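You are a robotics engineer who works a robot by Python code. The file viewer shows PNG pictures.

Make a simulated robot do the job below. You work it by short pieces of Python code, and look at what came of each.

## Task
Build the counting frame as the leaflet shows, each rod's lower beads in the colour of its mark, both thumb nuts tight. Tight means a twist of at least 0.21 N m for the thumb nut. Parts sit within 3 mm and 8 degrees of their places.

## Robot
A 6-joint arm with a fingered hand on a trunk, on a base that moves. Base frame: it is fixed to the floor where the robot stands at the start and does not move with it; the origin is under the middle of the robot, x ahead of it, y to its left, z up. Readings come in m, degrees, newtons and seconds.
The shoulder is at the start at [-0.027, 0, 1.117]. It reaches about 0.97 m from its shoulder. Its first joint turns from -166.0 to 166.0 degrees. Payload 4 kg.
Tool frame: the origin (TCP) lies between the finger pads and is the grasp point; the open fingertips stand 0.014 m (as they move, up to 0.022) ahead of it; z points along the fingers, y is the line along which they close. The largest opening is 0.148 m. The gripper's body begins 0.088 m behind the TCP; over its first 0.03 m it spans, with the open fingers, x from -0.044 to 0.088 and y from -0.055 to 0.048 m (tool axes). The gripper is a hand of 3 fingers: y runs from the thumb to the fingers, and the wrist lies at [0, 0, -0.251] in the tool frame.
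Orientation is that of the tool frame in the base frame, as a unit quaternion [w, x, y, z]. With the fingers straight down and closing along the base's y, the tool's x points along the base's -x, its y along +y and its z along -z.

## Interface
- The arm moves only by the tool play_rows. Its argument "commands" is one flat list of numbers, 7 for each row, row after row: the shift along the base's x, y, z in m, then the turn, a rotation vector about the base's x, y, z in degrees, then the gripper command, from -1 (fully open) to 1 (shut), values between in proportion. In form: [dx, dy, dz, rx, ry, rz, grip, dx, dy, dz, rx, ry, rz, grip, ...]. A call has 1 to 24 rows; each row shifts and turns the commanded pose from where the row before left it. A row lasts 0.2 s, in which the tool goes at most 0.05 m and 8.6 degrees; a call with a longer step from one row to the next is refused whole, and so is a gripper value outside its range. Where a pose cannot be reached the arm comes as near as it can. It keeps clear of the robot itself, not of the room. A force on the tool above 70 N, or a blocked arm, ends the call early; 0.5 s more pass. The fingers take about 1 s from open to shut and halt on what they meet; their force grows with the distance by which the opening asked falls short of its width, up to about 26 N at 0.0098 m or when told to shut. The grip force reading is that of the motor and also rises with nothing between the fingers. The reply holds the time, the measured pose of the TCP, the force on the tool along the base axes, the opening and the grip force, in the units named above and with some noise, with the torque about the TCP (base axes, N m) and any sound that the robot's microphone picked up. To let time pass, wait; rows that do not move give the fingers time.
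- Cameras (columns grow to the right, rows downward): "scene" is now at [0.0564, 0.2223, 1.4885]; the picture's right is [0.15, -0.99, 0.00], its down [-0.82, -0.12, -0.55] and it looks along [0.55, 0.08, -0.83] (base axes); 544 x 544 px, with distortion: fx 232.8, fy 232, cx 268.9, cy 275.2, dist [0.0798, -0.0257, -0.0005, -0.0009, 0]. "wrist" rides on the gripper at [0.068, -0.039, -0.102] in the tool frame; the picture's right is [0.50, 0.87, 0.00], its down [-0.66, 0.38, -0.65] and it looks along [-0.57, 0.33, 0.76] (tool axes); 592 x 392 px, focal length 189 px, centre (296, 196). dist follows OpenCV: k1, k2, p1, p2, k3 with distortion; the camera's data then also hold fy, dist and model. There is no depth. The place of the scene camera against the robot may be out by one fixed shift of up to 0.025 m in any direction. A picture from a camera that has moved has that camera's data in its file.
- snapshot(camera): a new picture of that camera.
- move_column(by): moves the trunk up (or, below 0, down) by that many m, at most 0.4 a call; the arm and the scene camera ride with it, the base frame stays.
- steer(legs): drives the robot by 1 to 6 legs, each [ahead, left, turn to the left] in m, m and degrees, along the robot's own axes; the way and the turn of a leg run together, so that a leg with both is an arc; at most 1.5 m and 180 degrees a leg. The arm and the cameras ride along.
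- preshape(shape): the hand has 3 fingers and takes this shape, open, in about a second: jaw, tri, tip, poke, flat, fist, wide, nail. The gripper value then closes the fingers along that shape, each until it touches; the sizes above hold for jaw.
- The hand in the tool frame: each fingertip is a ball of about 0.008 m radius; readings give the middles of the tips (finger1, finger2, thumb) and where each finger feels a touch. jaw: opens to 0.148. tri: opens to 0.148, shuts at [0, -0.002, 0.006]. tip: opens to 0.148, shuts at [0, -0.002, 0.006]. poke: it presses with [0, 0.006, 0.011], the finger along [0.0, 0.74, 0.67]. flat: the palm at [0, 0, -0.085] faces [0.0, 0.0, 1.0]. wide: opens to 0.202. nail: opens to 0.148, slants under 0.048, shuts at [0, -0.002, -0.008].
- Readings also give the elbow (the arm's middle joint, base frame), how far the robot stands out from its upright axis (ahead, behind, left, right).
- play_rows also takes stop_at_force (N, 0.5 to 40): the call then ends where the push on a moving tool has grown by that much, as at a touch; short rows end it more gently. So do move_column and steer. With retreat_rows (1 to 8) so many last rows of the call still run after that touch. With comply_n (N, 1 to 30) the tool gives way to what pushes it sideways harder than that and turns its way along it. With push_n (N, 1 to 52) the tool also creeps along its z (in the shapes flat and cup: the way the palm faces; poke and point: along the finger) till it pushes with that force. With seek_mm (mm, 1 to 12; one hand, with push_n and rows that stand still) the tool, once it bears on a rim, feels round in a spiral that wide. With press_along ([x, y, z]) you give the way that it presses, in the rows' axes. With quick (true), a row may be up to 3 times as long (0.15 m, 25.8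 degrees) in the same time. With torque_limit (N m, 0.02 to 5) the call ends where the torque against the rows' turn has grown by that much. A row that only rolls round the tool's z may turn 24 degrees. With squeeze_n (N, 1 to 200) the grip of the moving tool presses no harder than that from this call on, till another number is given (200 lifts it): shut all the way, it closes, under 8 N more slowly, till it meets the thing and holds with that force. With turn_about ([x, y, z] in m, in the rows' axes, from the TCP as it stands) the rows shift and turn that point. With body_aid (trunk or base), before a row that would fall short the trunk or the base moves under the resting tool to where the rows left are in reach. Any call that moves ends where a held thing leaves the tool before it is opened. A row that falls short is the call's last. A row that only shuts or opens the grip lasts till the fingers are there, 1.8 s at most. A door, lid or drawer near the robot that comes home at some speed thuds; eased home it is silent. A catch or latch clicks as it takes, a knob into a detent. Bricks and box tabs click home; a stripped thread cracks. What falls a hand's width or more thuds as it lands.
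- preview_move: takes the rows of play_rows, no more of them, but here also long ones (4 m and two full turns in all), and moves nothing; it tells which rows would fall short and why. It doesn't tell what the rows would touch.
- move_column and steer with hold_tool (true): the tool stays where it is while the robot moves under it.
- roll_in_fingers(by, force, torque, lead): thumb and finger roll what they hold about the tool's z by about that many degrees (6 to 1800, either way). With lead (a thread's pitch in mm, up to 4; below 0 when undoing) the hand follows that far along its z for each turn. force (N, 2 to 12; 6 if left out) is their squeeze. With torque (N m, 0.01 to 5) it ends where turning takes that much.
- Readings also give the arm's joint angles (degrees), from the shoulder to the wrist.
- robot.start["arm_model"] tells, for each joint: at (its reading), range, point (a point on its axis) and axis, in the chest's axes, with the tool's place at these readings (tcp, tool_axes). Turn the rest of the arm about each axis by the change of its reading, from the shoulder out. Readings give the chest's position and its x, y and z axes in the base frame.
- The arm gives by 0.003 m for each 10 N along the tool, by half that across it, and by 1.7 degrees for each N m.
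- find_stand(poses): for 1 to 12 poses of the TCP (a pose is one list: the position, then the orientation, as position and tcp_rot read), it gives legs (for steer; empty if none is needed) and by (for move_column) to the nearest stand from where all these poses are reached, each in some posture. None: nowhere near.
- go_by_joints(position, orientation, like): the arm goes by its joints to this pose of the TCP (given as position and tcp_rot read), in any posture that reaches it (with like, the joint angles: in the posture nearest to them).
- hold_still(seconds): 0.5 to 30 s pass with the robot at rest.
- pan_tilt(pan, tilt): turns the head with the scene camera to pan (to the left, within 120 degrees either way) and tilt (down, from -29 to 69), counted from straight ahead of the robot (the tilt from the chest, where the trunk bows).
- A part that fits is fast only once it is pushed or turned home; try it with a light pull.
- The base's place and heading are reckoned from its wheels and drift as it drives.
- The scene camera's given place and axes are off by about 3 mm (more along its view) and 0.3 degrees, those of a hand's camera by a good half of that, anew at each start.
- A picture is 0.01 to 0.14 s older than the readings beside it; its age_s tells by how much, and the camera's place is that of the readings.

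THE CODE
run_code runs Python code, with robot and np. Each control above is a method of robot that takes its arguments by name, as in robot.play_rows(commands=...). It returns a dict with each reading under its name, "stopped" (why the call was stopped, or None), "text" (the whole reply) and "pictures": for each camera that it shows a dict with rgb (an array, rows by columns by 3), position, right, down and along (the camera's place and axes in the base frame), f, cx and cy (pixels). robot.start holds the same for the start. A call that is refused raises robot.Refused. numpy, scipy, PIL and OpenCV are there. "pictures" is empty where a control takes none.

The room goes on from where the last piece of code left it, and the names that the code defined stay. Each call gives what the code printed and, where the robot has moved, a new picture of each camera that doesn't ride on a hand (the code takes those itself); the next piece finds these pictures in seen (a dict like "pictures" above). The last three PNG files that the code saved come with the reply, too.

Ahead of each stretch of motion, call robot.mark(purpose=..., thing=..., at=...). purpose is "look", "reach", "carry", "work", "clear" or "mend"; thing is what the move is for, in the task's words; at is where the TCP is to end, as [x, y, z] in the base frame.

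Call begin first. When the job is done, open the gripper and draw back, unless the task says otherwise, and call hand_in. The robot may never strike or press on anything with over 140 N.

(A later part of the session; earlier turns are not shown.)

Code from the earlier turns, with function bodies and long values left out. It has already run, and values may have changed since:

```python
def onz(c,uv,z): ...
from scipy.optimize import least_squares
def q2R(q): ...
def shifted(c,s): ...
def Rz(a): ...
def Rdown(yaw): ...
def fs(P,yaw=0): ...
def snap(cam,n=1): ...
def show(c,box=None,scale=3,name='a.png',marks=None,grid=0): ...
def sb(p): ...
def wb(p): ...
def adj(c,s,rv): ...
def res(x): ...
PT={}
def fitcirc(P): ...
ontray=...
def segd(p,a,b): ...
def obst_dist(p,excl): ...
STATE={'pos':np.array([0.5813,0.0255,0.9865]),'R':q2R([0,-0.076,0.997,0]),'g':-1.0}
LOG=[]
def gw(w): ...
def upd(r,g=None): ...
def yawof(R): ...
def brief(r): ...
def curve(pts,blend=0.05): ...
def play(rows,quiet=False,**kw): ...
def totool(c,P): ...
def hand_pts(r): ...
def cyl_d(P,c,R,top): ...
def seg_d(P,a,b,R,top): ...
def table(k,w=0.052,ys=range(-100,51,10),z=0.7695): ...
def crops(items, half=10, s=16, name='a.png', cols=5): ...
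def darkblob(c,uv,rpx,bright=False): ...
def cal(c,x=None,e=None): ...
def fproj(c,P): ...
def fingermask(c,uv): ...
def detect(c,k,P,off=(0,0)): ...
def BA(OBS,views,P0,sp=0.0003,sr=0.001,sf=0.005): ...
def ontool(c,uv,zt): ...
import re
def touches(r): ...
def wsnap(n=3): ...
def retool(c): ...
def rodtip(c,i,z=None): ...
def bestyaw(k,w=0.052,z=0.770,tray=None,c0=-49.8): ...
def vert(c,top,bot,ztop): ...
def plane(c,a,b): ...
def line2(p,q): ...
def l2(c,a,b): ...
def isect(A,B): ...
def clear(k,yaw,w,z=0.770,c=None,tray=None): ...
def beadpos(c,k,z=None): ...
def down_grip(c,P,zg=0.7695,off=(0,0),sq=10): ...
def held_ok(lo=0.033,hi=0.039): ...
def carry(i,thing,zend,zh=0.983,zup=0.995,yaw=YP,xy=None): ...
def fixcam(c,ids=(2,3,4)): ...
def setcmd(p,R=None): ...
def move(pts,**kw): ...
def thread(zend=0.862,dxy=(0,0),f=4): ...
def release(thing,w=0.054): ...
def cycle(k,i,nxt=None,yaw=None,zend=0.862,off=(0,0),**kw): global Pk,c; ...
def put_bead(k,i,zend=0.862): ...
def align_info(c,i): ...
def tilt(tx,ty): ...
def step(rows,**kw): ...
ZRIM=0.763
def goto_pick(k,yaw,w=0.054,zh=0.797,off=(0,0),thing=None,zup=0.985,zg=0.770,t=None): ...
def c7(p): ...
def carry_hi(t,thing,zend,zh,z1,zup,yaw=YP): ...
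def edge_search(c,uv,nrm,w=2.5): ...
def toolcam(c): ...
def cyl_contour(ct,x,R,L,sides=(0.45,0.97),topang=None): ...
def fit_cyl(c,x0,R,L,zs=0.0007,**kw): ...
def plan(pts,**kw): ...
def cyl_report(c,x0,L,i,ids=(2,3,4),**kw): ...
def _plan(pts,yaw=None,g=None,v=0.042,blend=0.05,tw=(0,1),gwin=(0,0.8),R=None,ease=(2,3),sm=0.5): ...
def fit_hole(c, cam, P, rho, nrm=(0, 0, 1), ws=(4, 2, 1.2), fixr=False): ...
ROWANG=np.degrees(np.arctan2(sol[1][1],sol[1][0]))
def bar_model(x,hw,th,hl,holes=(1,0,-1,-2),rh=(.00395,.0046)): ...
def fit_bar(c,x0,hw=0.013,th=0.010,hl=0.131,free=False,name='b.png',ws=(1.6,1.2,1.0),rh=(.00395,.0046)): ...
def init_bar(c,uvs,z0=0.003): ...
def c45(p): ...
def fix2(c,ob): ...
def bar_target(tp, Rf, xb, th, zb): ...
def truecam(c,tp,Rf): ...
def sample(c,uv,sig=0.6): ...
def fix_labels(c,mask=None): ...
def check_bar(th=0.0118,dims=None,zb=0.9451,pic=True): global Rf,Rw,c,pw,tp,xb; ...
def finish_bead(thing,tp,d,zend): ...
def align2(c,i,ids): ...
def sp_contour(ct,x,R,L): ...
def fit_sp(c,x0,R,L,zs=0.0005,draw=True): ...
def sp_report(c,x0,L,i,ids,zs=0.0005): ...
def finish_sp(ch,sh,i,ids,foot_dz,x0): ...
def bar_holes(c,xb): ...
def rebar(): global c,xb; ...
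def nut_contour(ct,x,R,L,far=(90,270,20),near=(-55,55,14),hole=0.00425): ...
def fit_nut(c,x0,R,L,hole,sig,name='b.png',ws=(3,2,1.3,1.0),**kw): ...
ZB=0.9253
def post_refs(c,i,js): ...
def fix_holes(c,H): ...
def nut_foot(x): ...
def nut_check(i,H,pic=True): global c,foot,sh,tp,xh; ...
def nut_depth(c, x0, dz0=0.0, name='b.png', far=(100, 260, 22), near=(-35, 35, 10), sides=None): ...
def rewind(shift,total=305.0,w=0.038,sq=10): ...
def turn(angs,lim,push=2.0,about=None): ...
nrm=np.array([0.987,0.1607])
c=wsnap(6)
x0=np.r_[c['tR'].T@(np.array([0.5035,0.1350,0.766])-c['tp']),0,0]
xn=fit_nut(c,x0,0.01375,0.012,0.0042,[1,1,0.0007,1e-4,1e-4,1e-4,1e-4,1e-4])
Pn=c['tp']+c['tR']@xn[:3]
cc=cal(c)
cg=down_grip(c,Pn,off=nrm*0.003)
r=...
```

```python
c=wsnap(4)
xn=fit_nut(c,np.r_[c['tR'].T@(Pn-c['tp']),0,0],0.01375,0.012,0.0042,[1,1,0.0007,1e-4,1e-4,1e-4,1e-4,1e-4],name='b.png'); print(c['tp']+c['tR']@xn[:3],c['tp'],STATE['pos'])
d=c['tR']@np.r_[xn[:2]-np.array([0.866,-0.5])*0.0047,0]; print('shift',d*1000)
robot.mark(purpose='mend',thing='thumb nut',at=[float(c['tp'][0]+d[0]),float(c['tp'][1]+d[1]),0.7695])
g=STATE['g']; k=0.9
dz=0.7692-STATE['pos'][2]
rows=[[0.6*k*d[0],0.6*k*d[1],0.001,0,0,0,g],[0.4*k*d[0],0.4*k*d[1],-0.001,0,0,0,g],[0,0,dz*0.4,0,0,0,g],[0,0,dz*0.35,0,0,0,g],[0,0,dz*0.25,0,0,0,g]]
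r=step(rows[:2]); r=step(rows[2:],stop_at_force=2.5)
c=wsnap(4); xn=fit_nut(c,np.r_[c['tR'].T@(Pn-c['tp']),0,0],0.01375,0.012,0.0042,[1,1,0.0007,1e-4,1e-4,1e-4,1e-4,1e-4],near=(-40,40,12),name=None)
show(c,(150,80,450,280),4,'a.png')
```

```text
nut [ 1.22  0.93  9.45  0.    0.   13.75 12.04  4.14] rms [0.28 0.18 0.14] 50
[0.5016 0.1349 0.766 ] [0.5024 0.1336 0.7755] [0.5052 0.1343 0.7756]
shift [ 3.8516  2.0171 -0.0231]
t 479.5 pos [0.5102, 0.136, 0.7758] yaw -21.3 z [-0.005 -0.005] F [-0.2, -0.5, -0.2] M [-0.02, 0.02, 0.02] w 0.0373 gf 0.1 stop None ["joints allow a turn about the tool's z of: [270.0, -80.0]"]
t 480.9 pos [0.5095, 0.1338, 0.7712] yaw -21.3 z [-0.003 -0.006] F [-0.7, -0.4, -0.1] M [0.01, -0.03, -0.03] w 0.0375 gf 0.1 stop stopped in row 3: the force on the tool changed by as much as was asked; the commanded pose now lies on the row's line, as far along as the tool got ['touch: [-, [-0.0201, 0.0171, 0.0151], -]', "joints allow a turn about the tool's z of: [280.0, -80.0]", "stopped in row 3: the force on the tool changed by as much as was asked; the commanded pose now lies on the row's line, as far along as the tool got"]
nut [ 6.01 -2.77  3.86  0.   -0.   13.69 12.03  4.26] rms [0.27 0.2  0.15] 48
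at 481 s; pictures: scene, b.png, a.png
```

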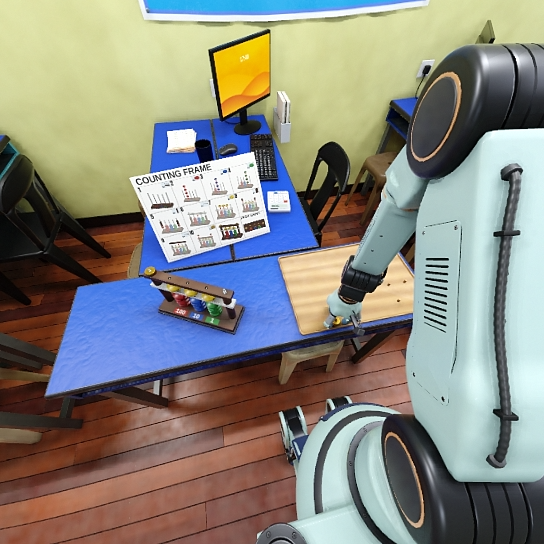

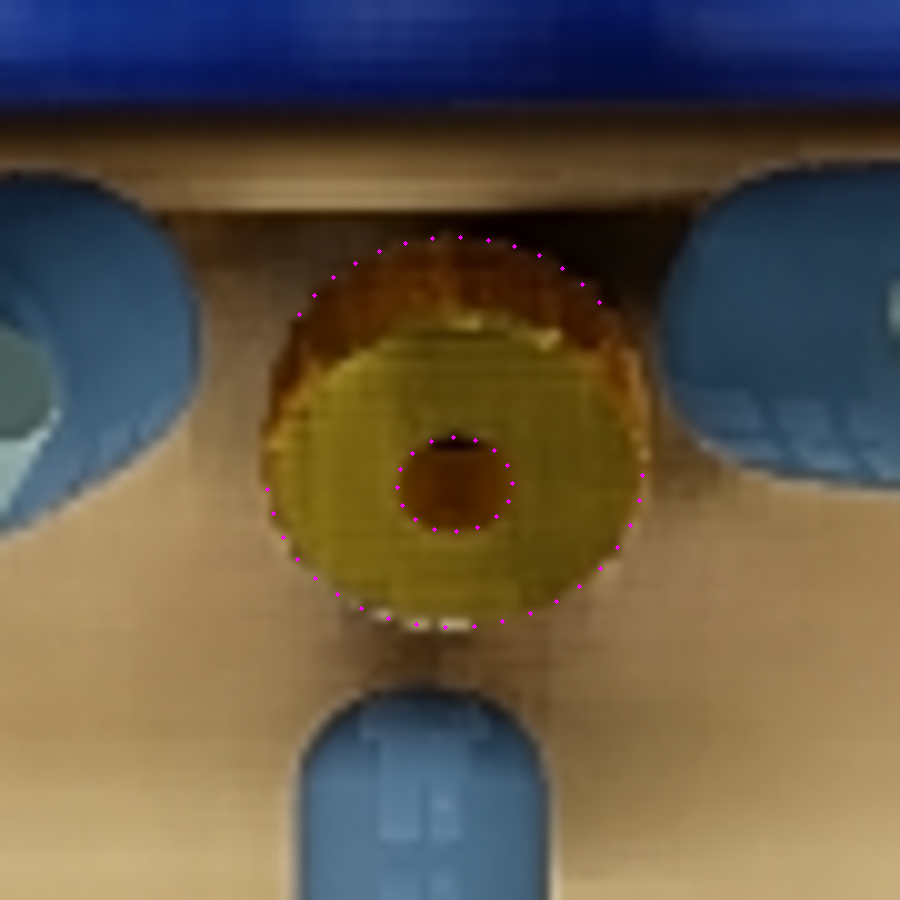

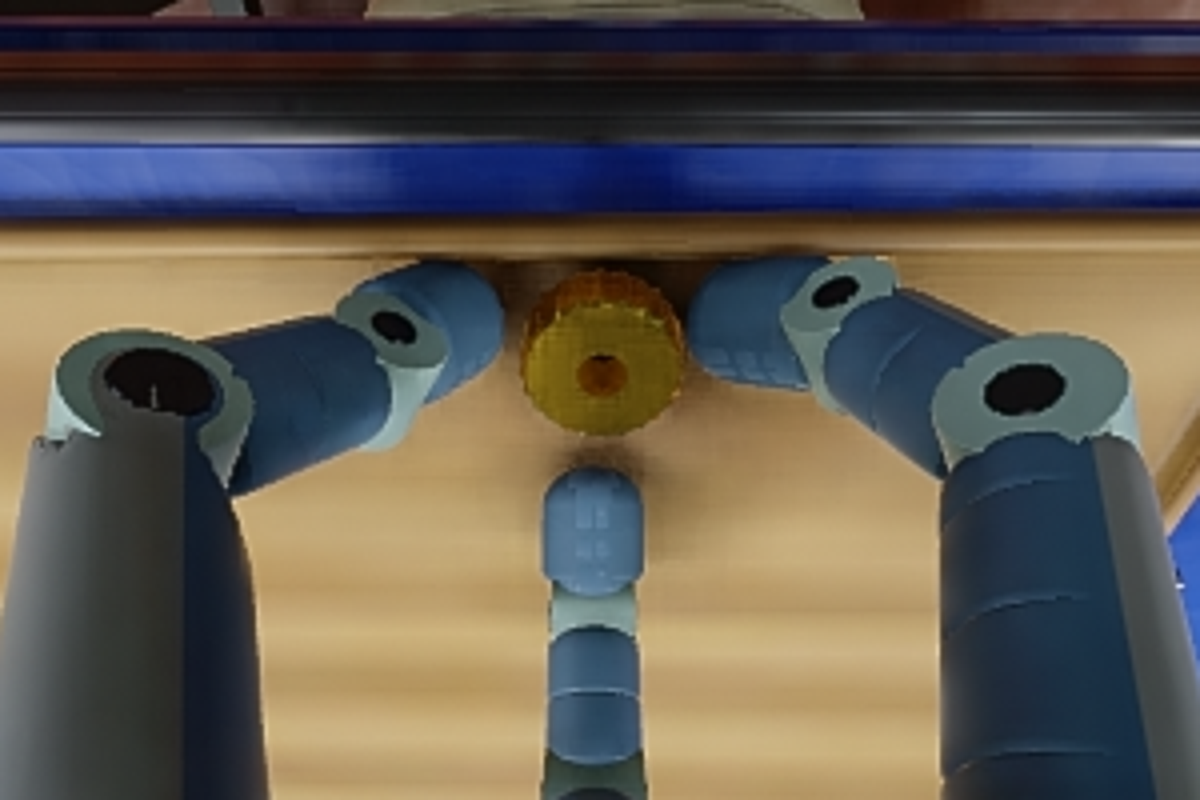

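```python
robot.mark(purpose='reach',thing='thumb nut',at=[float(x) for x in STATE['pos']])
r=step([[0,0,0,0,0,0,1.0]],squeeze_n=10); print(touches(r),r['fingertips'])
cg=wsnap(4); show(cg,(150,80,450,280),4,'a.png')
ct_,rr=fitcirc(touches(r)) if held_ok(0.018,0.031) else (None,None); print(ct_,rr)
if ct_ is not None and r['gripper_force']>6 and 0.0125<rr<0.0152:
    ontray.discard('nF')
    p=STATE['pos'].copy(); YS=112.0; t=PT['rod5'][:2]-(Rdown(YS)@np.r_[ct_,0])[:2]
    robot.mark(purpose='carry',thing='thumb nut',at=[float(t[0]),float(t[1]),0.946])
    mid=np.r_[p[:2]+(t-p[:2])*0.45,1.0]
    kw=dict(yaw=YS,blend=[0.06,0.10],tw=(0.08,0.97),v=0.04,ease=(2,3))
    pts=[[p[0],p[1],0.88],mid,[t[0],t[1],0.993]]
    print(len(plan(pts,**kw)))
    r=move(pts,**kw)
    ch=wsnap(6)
    show(ch,(60,20,400,260),3.5,'c.png',marks=fproj(cal(ch),[PT['rod%d'%j] for j in (1,2,3,4,5)]))
    ct_,rr=fitcirc(touches(STATE['r'])); print(ct_,rr)
    xh=fit_nut(ch,np.r_[ct_,0.0042,0,0],0.0138,0.012,0.0042,[1,1,0.0007,0.02,0.02,1e-4,1e-4,1e-4],near=(-40,40,12))
```

```text
t 482.0 pos [0.5098, 0.1338, 0.7715] yaw -21.3 z [-0.003 -0.004] F [0.2, -1.0, 0.0] M [0.01, 0.0, 0.01] w 0.0235 gf 7.0 stop None ['mean force: [0.04, 0.27, 1.09]', 'touch: [[0.0145, 0.0063, 0.0059], [-0.006, 0.0047, 0.0087], [0.0013, -0.0157, 0.0068]]', "joints allow a turn about the tool's z of: [280.0, -80.0]"]
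[[0.0145, 0.0063, 0.0059], [-0.006, 0.0047, 0.0087], [0.0013, -0.0157, 0.0068]] [[0.0215, 0.0114, 0.0062], [-0.0118, 0.0069, 0.007], [0.0, -0.0235, 0.0062]]
[ 0.0049 -0.0029] 0.013294811865611626
23
t 487.0 pos [0.5298, 0.469, 0.9917] yaw 111.6 z [ 0.003 -0.002] F [0.2, 0.9, -1.3] M [-0.03, 0.0, 0.02] w 0.0234 gf 6.7 stop None ['touch: [[0.0146, 0.0069, 0.006], [-0.0066, 0.0037, 0.0062], [0.0019, -0.0158, 0.0056]]', "joints allow a turn about the tool's z of: [320.0, -10.0]"]
[ 0.0052 -0.0028] 0.013462390549625034
nut [  5.22  -2.87   4.5    3.79 -30.82  13.72  12.01   4.21] rms [0.23 0.19 0.18] 48
at 487 s; pictures: scene, a.png, c.png, b.png
```

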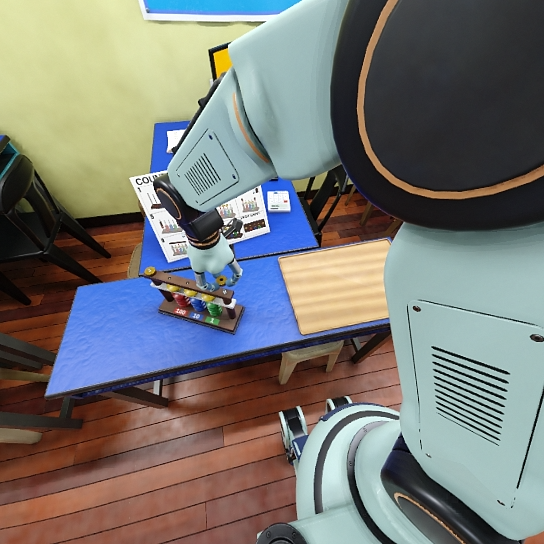

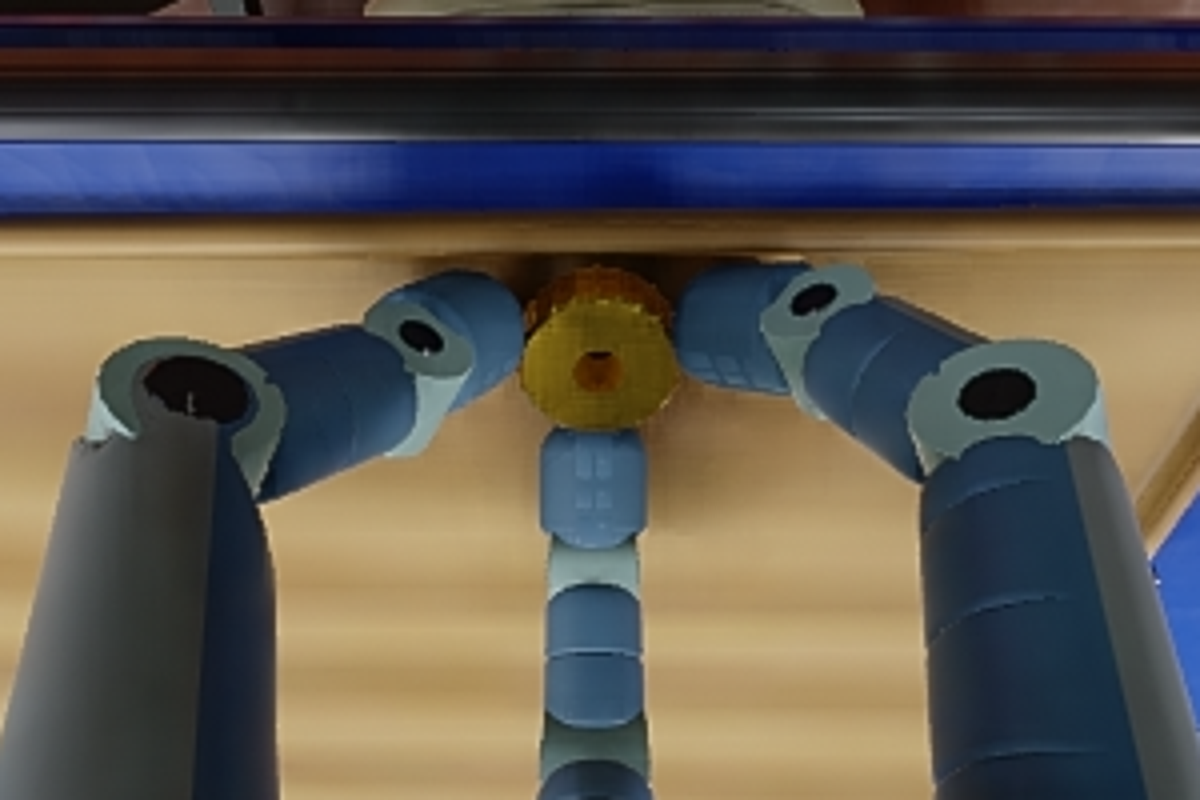

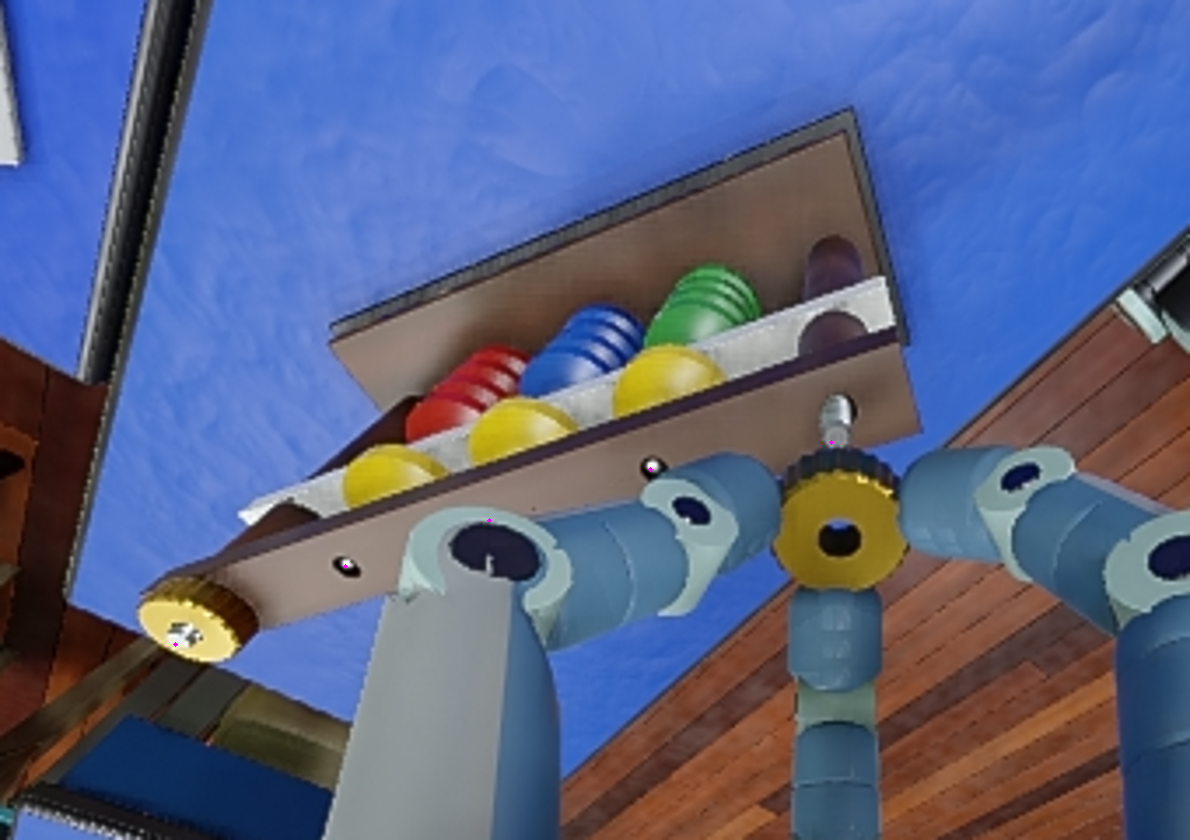

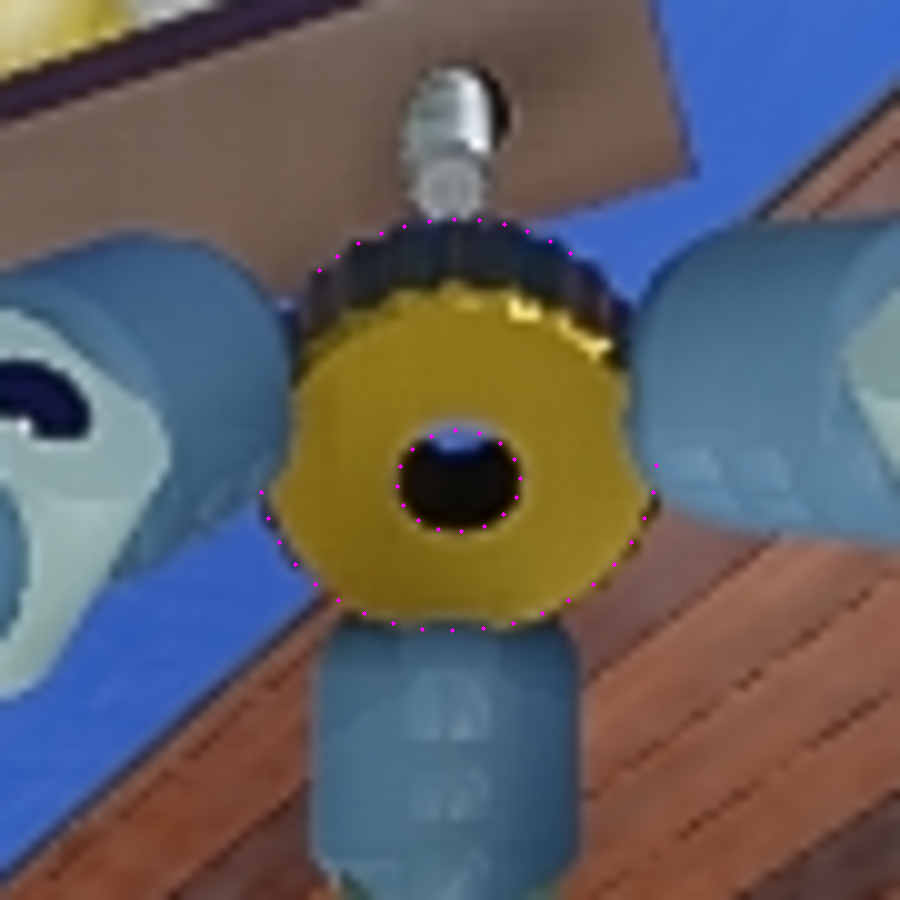

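```python
ua=np.array([np.cos(np.radians(ROWANG)),np.sin(np.radians(ROWANG))]); uc=np.array([ua[1],-ua[0]])   # along (to rod1), across (away from robot)
def edge_pts(c,cam,P,T,w):
    uv=fproj(cam,P); t=fproj(cam,P+1e-4*T)-uv; t/=np.linalg.norm(t,axis=1)[:,None]; n=np.c_[-t[:,1],t[:,0]]
    q,s=edge_search(c,uv,n,w); return q,n,s
def mk_refs(c,cam):
    o=PT['rod5'][:2]; out=[]
    lines=[([(a,0.0128) for a in np.linspace(-0.016,0.035,10)],ua,ZB),([(-0.0205,b) for b in np.linspace(-0.004,0.010,8)],uc,ZB)]
    for pts,d,z in lines:
        P=np.array([np.r_[o+a*ua+b*uc,z] for a,b in pts]); T=np.tile(np.r_[d,0],(len(P),1))
        for w in (2.5,1.2):
            q,n,s=edge_pts(c,cam,P,T,w); Q=np.array([onz(cam,u,z) for u in q]); nn=np.r_[d[1],-d[0],0]
            P=P+np.median((Q-P)@nn)*nn
        print('line scatter mm',np.round(np.std((Q-P)@nn)*1000,2),'pos',((P[0,:2]-o)@ua*1000).round(1),((P[0,:2]-o)@uc*1000).round(1)); out.append((P,T))
    return np.vstack([x[0] for x in out]),np.vstack([x[1] for x in out])
cc=cal(ch); uv0=np.array([250+449/10+ (0),0])
uvp,xp,rms=fit_hole(ch,cc,PT['rod5']+np.r_[0,0,0],0.003,ws=(2.5,1.5,1.0),fixr=True); print('post',xp*1000,rms,uvp)
tips={j:rodtip(ch,j)[1] for j in (2,4)}; print(tips)
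def res(e):
    c2=cal(ch,e=np.r_[e,0,0,0]); return np.r_[(fproj(c2,PT['rod5'])[0]-uvp)/0.15,((fproj(c2,[PT['rod2'],PT['rod4']])-[tips[2],tips[4]])/0.5).ravel(),e/0.0008]
f=least_squares(res,np.zeros(3),x_scale=1e-3); e=f.x; print('e',e*1000,np.round(f.fun,1)); cam=cal(ch,e=np.r_[e,0,0,0])
RP,RTn=mk_refs(ch,cam); tip2=onz(cam,tips[2],0.9226)
tp=ch['tp']+e; foot=tp+ch['tR']@nut_foot(xh); sh=PT['rod5'][:2]-foot[:2]; print('tp',tp,'cmd',STATE['pos'],'foot',foot,'shift',sh*1000)
show(ch,(220,90,340,190),9,'a.png',marks=list(fproj(cam,RP))+[uvp])
```

```text
post [532.9122 465.1606   2.9795] 0.10566618347098636 [298.9289 145.101 ]
{2: array([159.0855, 181.0154]), 4: array([246.4261, 153.0398])}
e [-0.1329  1.6261  0.081 ] [-0.4  0.3  0.2 -0.5  0.4 -0.2 -0.2  2.   0.1]
line scatter mm 0.05 pos -16.0 12.3
line scatter mm 0.11 pos -20.9 -4.0
tp [0.5286 0.47   0.9915] cmd [0.5282 0.4703 0.993 ] foot [0.5336 0.4662 0.975 ] shift [-0.8773  0.6494]
at 487 s; pictures: a.png
```

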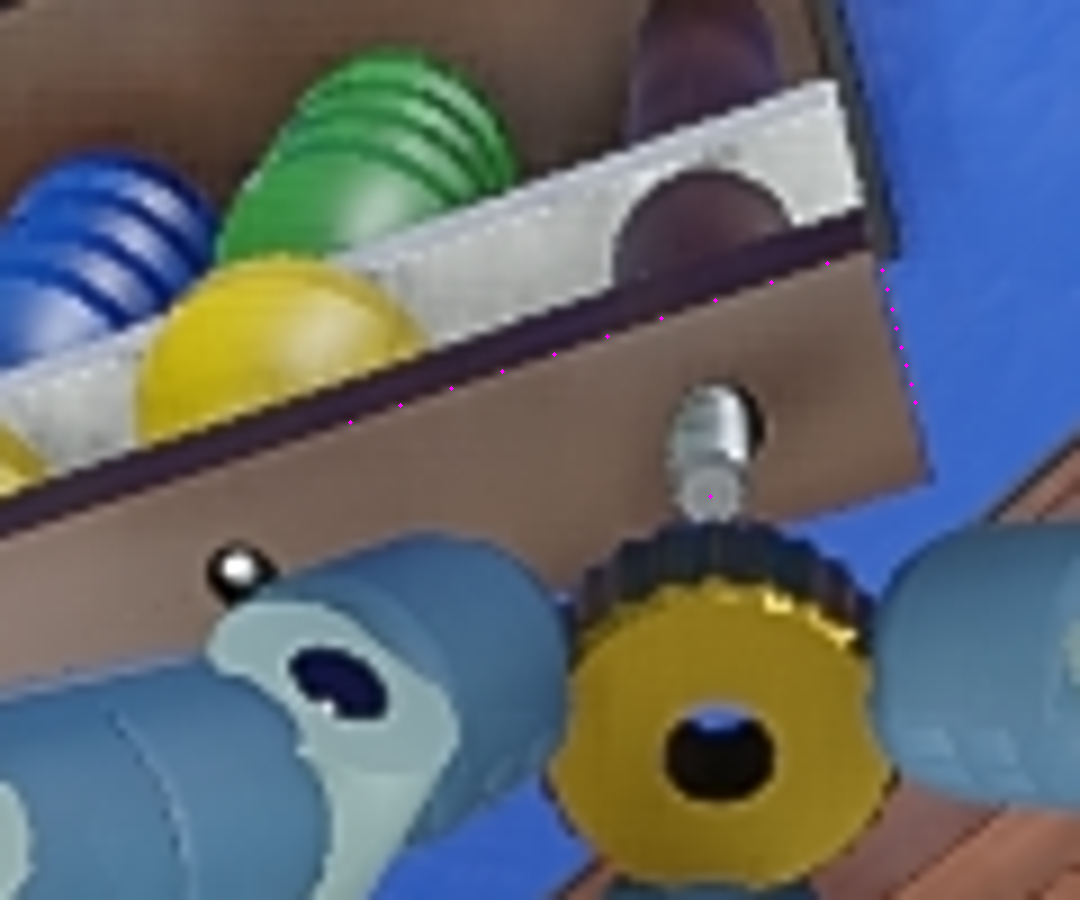

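```python
C=STATE['pos'][:2].copy(); want=tp[:2]+sh; t=C+0.6*sh+0.4*(want-C)
r=move([[t[0],t[1],0.975],[t[0],t[1],0.9622]],yaw=YS,v=0.016,blend=0.008,ease=(1,3))
def check5():
    global c,xh,tp,sh,foot
    c=wsnap(4); e=(np.array(STATE['r']['position'])-c['tp'])/2; b2=rodtip(c,2)[1]
    for w in (3,1.5,1.0):
        q,n,s=edge_pts(c,cal(c,e=np.r_[e,0,0,0]),RP,RTn,w); ok=s>5
        def res(x):
            cam=cal(c,e=np.r_[x,0,0,0]); out=[(((fproj(cam,RP)-q)*n).sum(1)/0.25)[ok],(x-(np.array(STATE['r']['position'])-c['tp'])/2)/0.0006]
            if b2 is not None: out.append((fproj(cam,tip2)[0]-b2)/0.4)
            return np.concatenate(out)
        f=least_squares(res,e,x_scale=1e-3,loss='cauchy'); e=f.x
    print('e',e*1000,np.round(f.fun,1),b2)
    xh=fit_nut(c,xh,0.0138,0.012,0.0042,[1,1,0.0003,0.015,0.015,1e-4,1e-4,1e-4],near=(-40,40,12),name=None,ws=(2,1.3,1.0))
    tp=c['tp']+e; foot=tp+c['tR']@nut_foot(xh); sh=PT['rod5'][:2]-foot[:2]; print('tp',tp,'cmd',STATE['pos'],'foot',foot,'shift',sh*1000)
    cam=cal(c,e=np.r_[e,0,0,0]); show(c,(220,100,350,205),8,'a.png',marks=list(fproj(cam,RP))+[fproj(cam,PT['rod5'])[0]])
check5()
```

```text
t 488.1 pos [0.5265, 0.4712, 0.9604] yaw 111.6 z [0.003 0.001] F [-0.2, 0.0, -0.1] M [0.01, -0.02, -0.01] w 0.0234 gf 6.7 stop None ['touch: [[0.0148, 0.0074, 0.006], [-0.006, 0.0039, 0.0057], [0.0007, -0.0149, 0.0059]]', "joints allow a turn about the tool's z of: [320.0, -10.0]"]
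e [-0.0131  0.4542 -0.4332] [-0.8  0.   0.  -0.4 -0.4  0.   0.4  0.4  0.4  0.4  0.5  0.1 -0.3 -0.3  0.5 -0.7  0.1  0.5  0.4 -0.5  0.4 -0.2  0.9] [141.816  197.5183]
nut [  5.2   -2.79   4.57   5.59 -27.06  13.62  12.03   4.21] rms [0.26 0.3  0.15] 48
tp [0.527  0.4702 0.9613] cmd [0.5275 0.4708 0.9622] foot [0.5319 0.4664 0.9447] shift [0.8272 0.45  ]
at 488 s; pictures: scene, a.png
```

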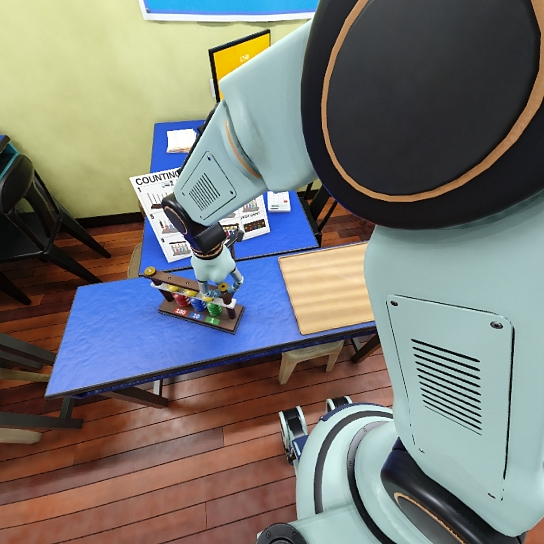

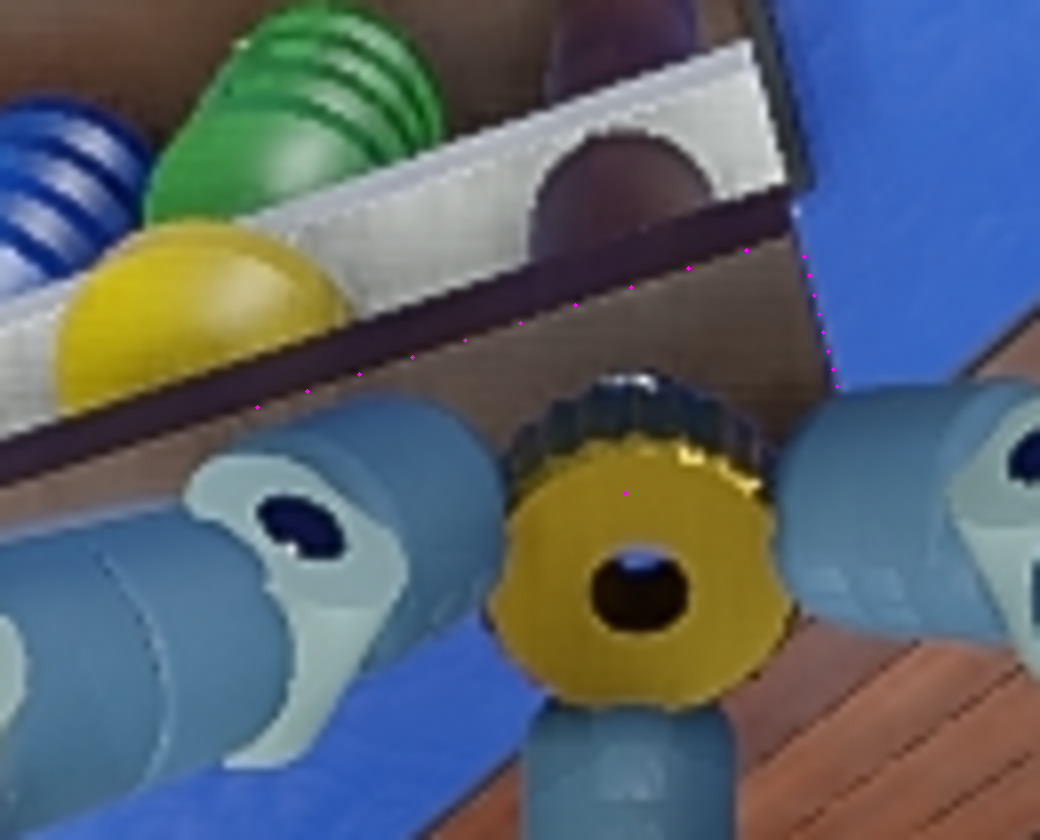

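```python
rows=np.zeros((10,7)); rows[:,6]=1; rows[:,2]=[-.001,-.0015,-.002,-.003,-.003,-.003,-.002,-.0015,-.0015,-.0015]; rows[0,:2]=0.75*sh
r=step(rows,stop_at_force=2.5)
check5()
```

```text
t 490.2 pos [0.5287, 0.4705, 0.9469] yaw 111.6 z [0.003 0.001] F [0.7, 1.3, -2.3] M [-0.01, 0.03, -0.01] w 0.0235 gf 7.2 stop stopped in row 8: the force on the tool changed by as much as was asked; the commanded pose now lies on the row's line, as far along as the tool got ['touch: [[0.0137, 0.0081, 0.0048], [-0.0066, 0.0034, 0.0055], [0.0011, -0.0152, 0.0062]]', "joints allow a turn about the tool's z of: [320.0, -10.0]", "stopped in row 8: the force on the tool changed by as much as was asked; the commanded pose now lies on the row's line, as far along as the tool got"]
e [0.8646 0.6116 0.0669] [ 0.1  0.1  0.1  0.5 -1.1 -0.7  0.5 -2.3 -0.7  0.9 -0.3  0.5 -0.3  0.2  0.5 -0.4  0.  -0.4] [132.7575 208.8328]
nut [  5.19  -2.91   4.78 -25.89   0.19  13.58  11.95   3.05] rms [0.24 0.34 0.15] 48
tp [0.528  0.4705 0.9464] cmd [0.5281 0.4712 0.9469] foot [0.5326 0.467  0.9296] shift [ 0.1728 -0.1268]
at 490 s; pictures: scene, a.png
```

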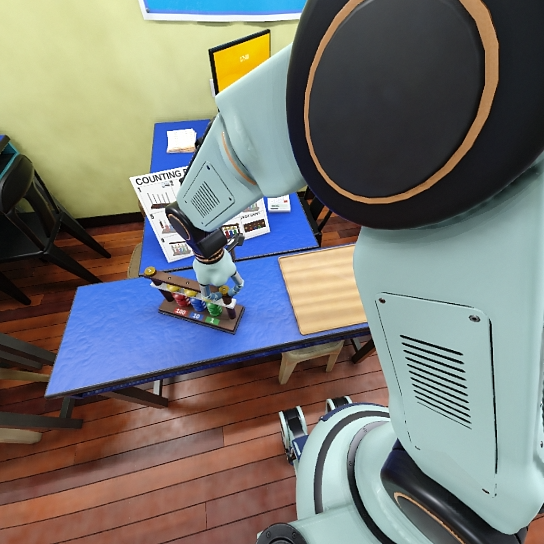

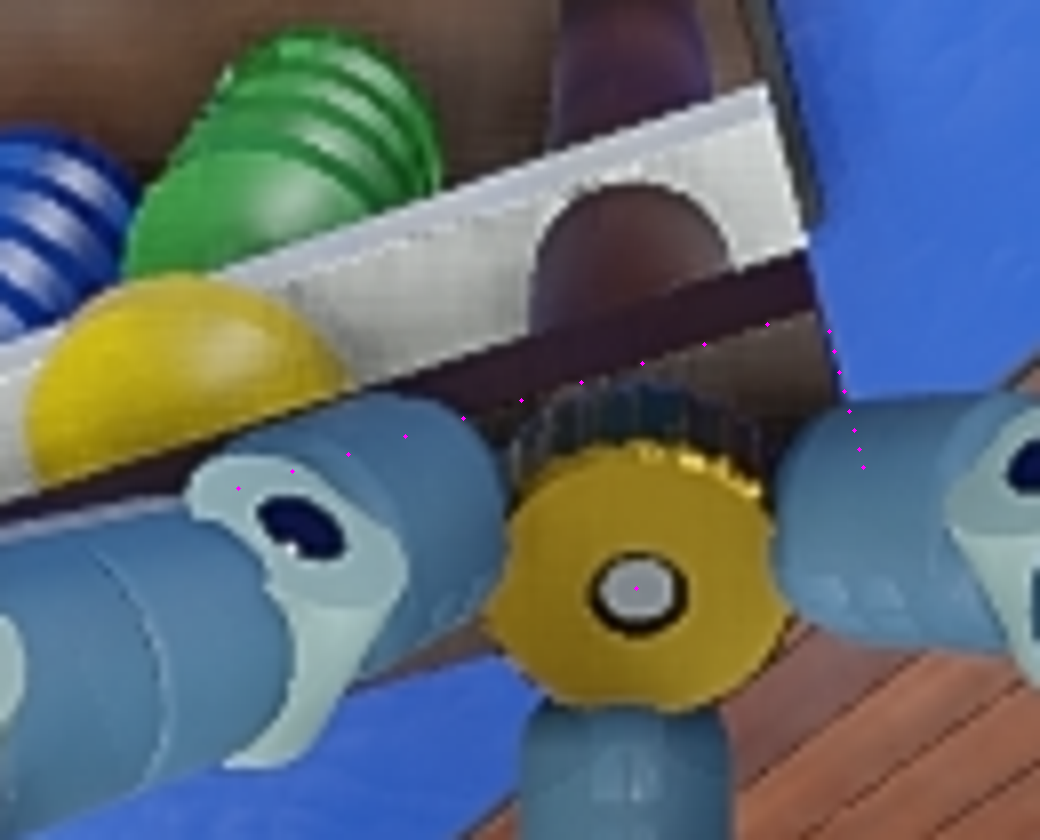

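```python
robot.mark(purpose='work',thing='thumb nut',at=[0.5327,0.4669,0.941])
xd=nut_depth(c,xh,-0.0005,name=None)
off=c['tR']@np.r_[xd[:2],0]; off[2]=0; print('axis offset',off*1000,STATE['r']['joint angles'])
try:
    r=turn([12,20]+[23.7]*11+[15,8],0.14,push=1.5,about=off)
    c=wsnap(4); xd=nut_depth(c,xd,0.0004); print(c['tp'])
except robot.Refused as ex: print('refused',ex)
```

```text
nut in tool [ 4.34 -2.39  5.87] post over nut top mm -0.59 r 3.05 -> nut top 0.9417 gap to bar mm 4.39 rms [0.23 0.31 0.1 ]
axis offset [ 3.8175 -3.1599  0.    ] [-33.2, 22.1, 0.0, 108.7, -6.6, 42.4, -155.0]
refused row 3 steps farther than a row can; nothing moved
at 490 s; pictures: scene
```

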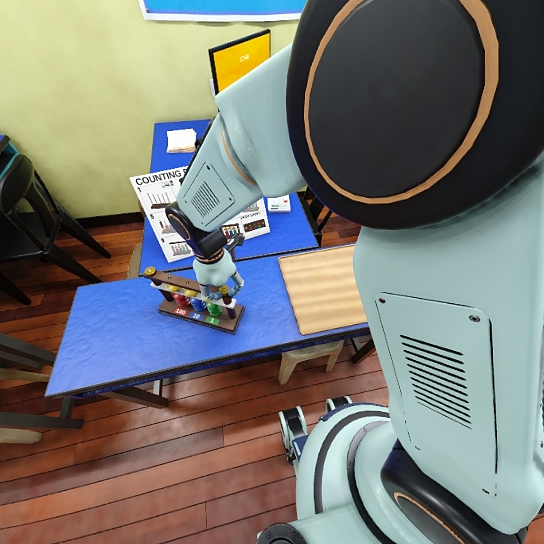

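```python
off=c['tR']@np.r_[0.0049,-0.0027,0]; off[2]=0; print(off*1000)
r=turn([10]+[18]*16+[12,6],0.14,push=1.5,about=off)
c=wsnap(4); xd=nut_depth(c,np.r_[0.005,-0.0028,0.0045],0.0004); print(c['tp'])
```

```text
[ 4.3083 -3.5691  0.    ]
t 494.6 pos [0.5258, 0.4663, 0.9443] yaw 155.4 z [0.002 0.002] F [-0.3, 0.2, 3.2] M [0.0, -0.02, 0.02] w 0.0234 gf 9.5 stop None ['touch: [[0.0147, 0.0064, 0.0068], [-0.0049, 0.0037, 0.006], [0.001, -0.0148, 0.0061]]', "joints allow a turn about the tool's z of: [10.0, -330.0]"]
turned 316.0 J7 161.0 tips [[0.0188, 0.0107, 0.0059], [-0.0104, 0.007, 0.0068], [0.0007, -0.0199, 0.0061]] []
nut in tool [ 5.2  -2.79  5.02] post over nut top mm 0.76 r 3.0 -> nut top 0.9403 gap to bar mm 3.04 rms [0.25 0.36 0.08]
[0.5259 0.4667 0.9441]
at 495 s; pictures: scene, b.png
```

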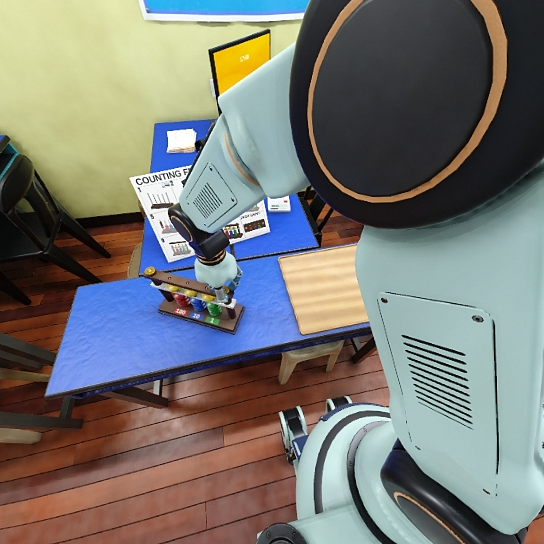

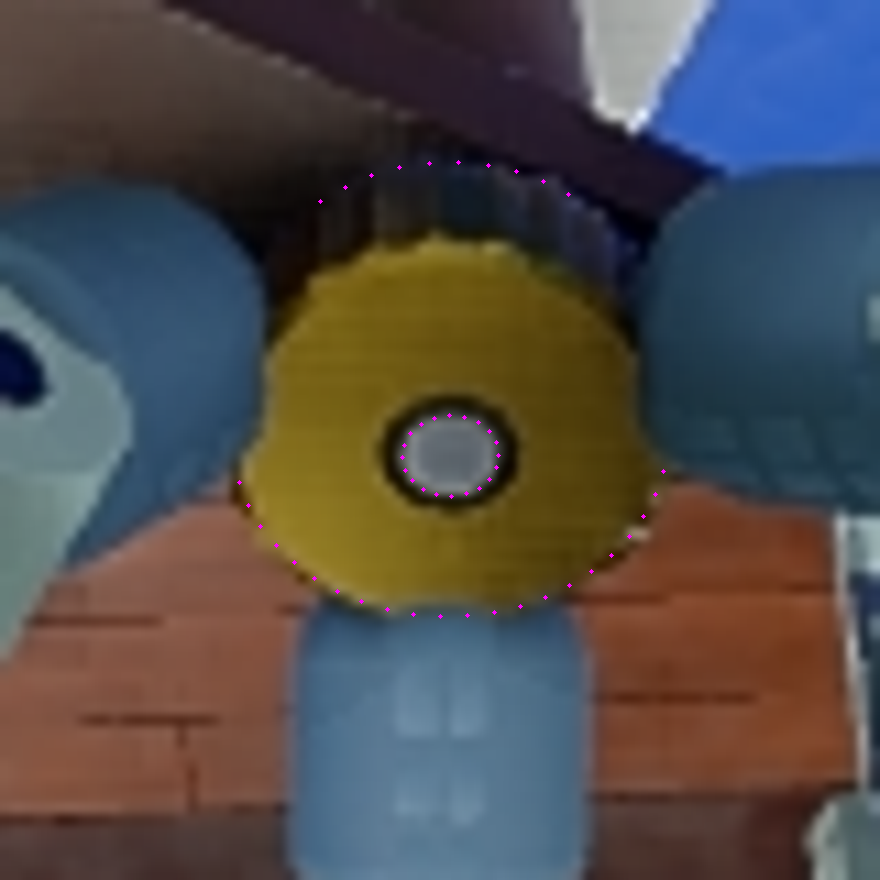

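```python
def stroke(shift,angs,sq=10,lim=0.14,total=316.0):
    global c,xd
    r=rewind(shift,total=total,sq=sq)
    c=wsnap(4); t=touches(r)
    if not(t and all(x is not None and x[2]<0.009 for x in t)) or r['stopped']: print('BAD GRIP'); show(c,(130,20,470,260),3.5,'a.png'); return False
    ct_,rr=fitcirc(t); xd=nut_depth(c,np.r_[ct_,0.004],xd[3],name=None); ctr=0.5*(ct_+xd[:2])
    off=c['tR']@np.r_[ctr,0]; off[2]=0; print('centre',ct_*1000,xd[:2]*1000,'z',c['tp'][2],r['position'][2])
    r=turn(angs,lim,push=0,about=off*0.8 if np.linalg.norm(off)<0.004 else None)
    c=wsnap(4); xd=nut_depth(c,xd,xd[3]+sum(angs)/360*0.00125); return not r['stopped']
def recentre(dz,k=0.6):
    t=touches(STATE['r']); ctr=0.5*(fitcirc(t)[0]+xd[:2]); s=k*(c['tR']@np.r_[ctr,0]); s[2]=dz; print('shift',s*1000); return s
FAST=[12,20]+[23.7]*11+[15,8.3]
ok=stroke(recentre(0.0,k=0.95),FAST)
zn=0.5*(c['tp'][2]+STATE['r']['position'][2])
if ok: ok=stroke(recentre(np.clip(0.9422-zn,-0.0015,0.0015)),FAST)
```

```text
shift [5.9893 0.2672 0.    ]
t 500.2 pos [0.5318, 0.4671, 0.9446] yaw 111.6 z [-0.001 -0.004] F [0.7, 0.8, -1.2] M [0.0, -0.02, 0.01] w 0.0242 gf 7.4 stop None ['touch: [[0.0109, 0.0059, 0.0044], [-0.0123, 0.0062, 0.0055], [-0.0016, -0.0138, 0.0058]]', "joints allow a turn about the tool's z of: [320.0, -10.0]"]
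nut in tool [-0.49 -0.68  4.42] post over nut top mm 0.57 r 3.04 -> nut top 0.9405 gap to bar mm 3.23 rms [0.26 0.26 0.14]
centre [-0.7847 -0.5016] [-0.4892 -0.6785] z 0.9435077589092539 0.9446
t 503.6 pos [0.5334, 0.4663, 0.9433] yaw 155.6 z [-0.002  0.002] F [-0.1, -0.7, -0.2] M [0.01, 0.04, 0.03] w 0.0229 gf 10.0 stop None ['touch: [[0.0113, 0.0071, 0.005], [-0.012, 0.0071, 0.0059], [-0.0013, -0.0138, 0.0055]]', "joints allow a turn about the tool's z of: [10.0, -330.0]"]
turned 315.8 J7 159.9 tips [[0.0165, 0.0089, 0.0051], [-0.0163, 0.0107, 0.006], [0.001, -0.0196, 0.0051]] []
nut in tool [-1.14  0.23  4.88] post over nut top mm 1.68 r 2.98 -> nut top 0.9394 gap to bar mm 2.12 rms [0.3  0.21 0.09]
shift [-0.4188  0.1561 -0.652 ]
t 508.9 pos [0.5331, 0.4666, 0.9433] yaw 111.7 z [-0.002 -0.006] F [0.5, -0.1, -1.1] M [0.02, 0.02, 0.0] w 0.0219 gf 10.3 stop None ['touch: [[0.0116, 0.0079, 0.0059], [-0.0122, 0.0073, 0.0057], [-0.0001, -0.0133, 0.0059]]', "joints allow a turn about the tool's z of: [320.0, -10.0]"]
nut in tool [-0.56  0.2   4.81] post over nut top mm 1.1 r 3.03 -> nut top 0.94 gap to bar mm 2.7 rms [0.23 0.31 0.12]
centre [-0.122   0.5407] [-0.5619  0.1994] z 0.9430847981011627 0.9433
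t 513.0 pos [0.5335, 0.4684, 0.9425] yaw 155.8 z [ 0. -0.] F [-0.8, 2.3, -0.5] M [-0.01, 0.04, 0.04] w 0.0233 gf 10.0 stop None ['touch: [[0.0118, 0.0083, 0.0055], [-0.0117, 0.0076, 0.0064], [-0.0001, -0.0131, 0.0061]]', "joints allow a turn about the tool's z of: [10.0, -330.0]"]
turned 315.8 J7 160.0 tips [[0.017, 0.0101, 0.0053], [-0.0169, 0.0105, 0.0057], [-0.0002, -0.018, 0.0059]] []
nut in tool [-0.13  0.44  4.39] post over nut top mm 2.92 r 2.97 -> nut top 0.9382 gap to bar mm 0.88 rms [0.26 0.24 0.12]
at 513 s; pictures: scene, b.png
```

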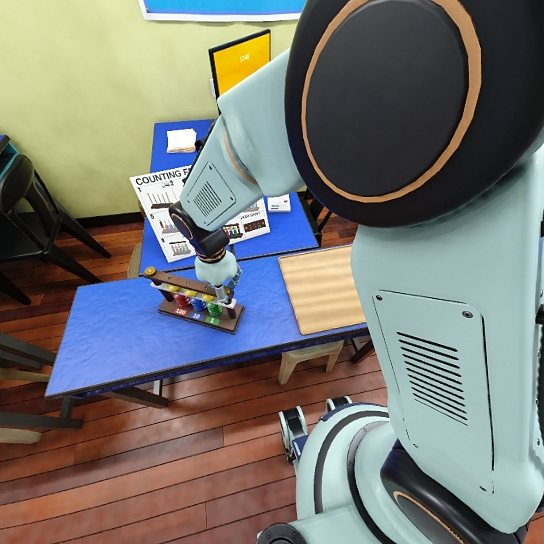

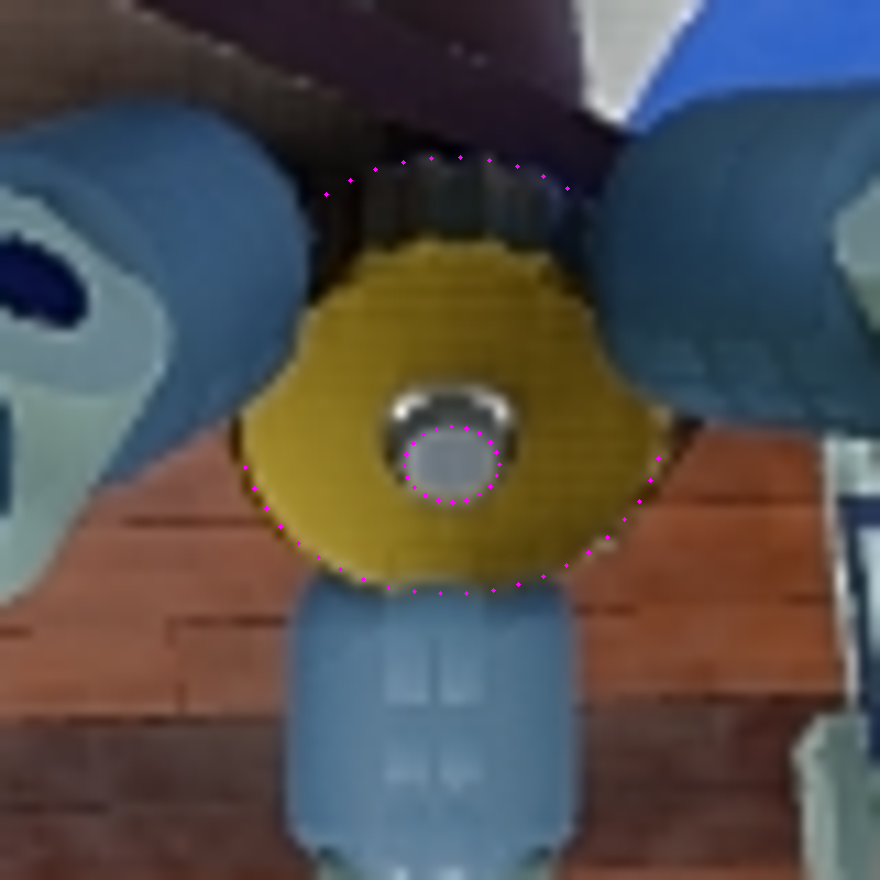

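```python
zn=0.5*(c['tp'][2]+STATE['r']['position'][2])
ok=stroke(recentre(np.clip(0.9414-zn,-0.0013,0.001)),FAST)
if ok:
    zn=0.5*(c['tp'][2]+STATE['r']['position'][2])
    ok=stroke(recentre(np.clip(0.9405-zn,-0.0013,0.001)),[12,20,22,22,20,16,12]+[8]*17,sq=15,lim=0.13)
    print(STATE['r']['moment'],STATE['r']['stopped']); show(c,(130,20,470,260),3.5,'a.png')
```

```text
shift [-0.1044 -0.3286 -1.1064]
t 518.5 pos [0.5313, 0.4667, 0.9417] yaw 111.8 z [ 0.002 -0.004] F [-0.8, 0.4, 1.3] M [-0.03, 0.03, 0.0] w 0.0233 gf 9.5 stop None ['touch: [[0.0131, 0.007, 0.0061], [-0.0109, 0.0071, 0.0062], [-0.001, -0.0138, 0.005]]', "joints allow a turn about the tool's z of: [320.0, -10.0]"]
nut in tool [ 0.59 -0.95  3.98] post over nut top mm 2.71 r 2.97 -> nut top 0.9384 gap to bar mm 1.09 rms [0.26 0.25 0.13]
centre [ 1.0705 -0.0245] [ 0.5891 -0.9511] z 0.941263226843734 0.9417
t 521.8 pos [0.5318, 0.466, 0.9421] yaw 155.7 z [-0.    -0.002] F [-3.8, 1.4, 0.7] M [-0.03, 0.04, 0.04] w 0.0236 gf 9.6 stop None ['touch: [[0.0128, 0.0065, 0.0066], [-0.0112, 0.0053, 0.0064], [0.0008, -0.0134, 0.0056]]', "joints allow a turn about the tool's z of: [10.0, -330.0]"]
turned 315.8 J7 160.2 tips [[0.0156, 0.0105, 0.0064], [-0.016, 0.0075, 0.0066], [0.0, -0.0199, 0.0064]] []
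nut in tool [ 0.17 -1.24  4.74] post over nut top mm 3.99 r 2.98 -> nut top 0.9371 gap to bar mm -0.19 rms [0.26 0.21 0.16]
shift [ 0.5004  0.1847 -1.2827]
t 527.1 pos [0.5318, 0.4684, 0.9418] yaw 111.9 z [ 0.005 -0.003] F [-0.4, 0.3, -0.1] M [-0.02, 0.05, -0.03] w 0.0222 gf 10.6 stop None ['touch: [[0.013, 0.0068, 0.0058], [-0.0111, 0.0062, 0.0052], [0.0013, -0.0141, 0.0059]]', "joints allow a turn about the tool's z of: [320.0, -10.0]"]
nut in tool [ 0.67 -0.53  4.81] post over nut top mm 4.06 r 3.02 -> nut top 0.937 gap to bar mm -0.26 rms [0.25 0.3  0.09]
centre [ 1.1186 -0.2736] [ 0.6657 -0.5259] z 0.9404865647181931 0.9418
t 532.4 pos [0.5332, 0.4649, 0.9402] yaw -134.6 z [0.003 0.003] F [-0.7, -0.4, 0.6] M [0.05, 0.01, 0.12] w 0.0228 gf 14.6 stop stopped in row 23: the torque grew by the amount asked; the commanded pose is now the measured one ['touch: [[0.0119, 0.006, 0.005], [-0.0094, 0.0052, 0.0037], [0.0008, -0.0141, 0.0047]]', "joints allow a turn about the tool's z of: [80.0, -260.0]", 'stopped in row 23: the torque grew by the amount asked; the commanded pose is now the measured one']
turned 245.6 J7 90.0 tips [[0.0162, 0.0089, 0.0051], [-0.0131, 0.0078, 0.0043], [0.0005, -0.0185, 0.0049]] []
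nut in tool [ 0.96 -1.48  5.17] post over nut top mm 4.51 r 3.03 -> nut top 0.9366 gap to bar mm -0.71 rms [0.27 0.27 0.09]
[0.05, 0.01, 0.12] stopped in row 23: the torque grew by the amount asked; the commanded pose is now the measured one
at 532 s; pictures: scene, b.png, a.png
```

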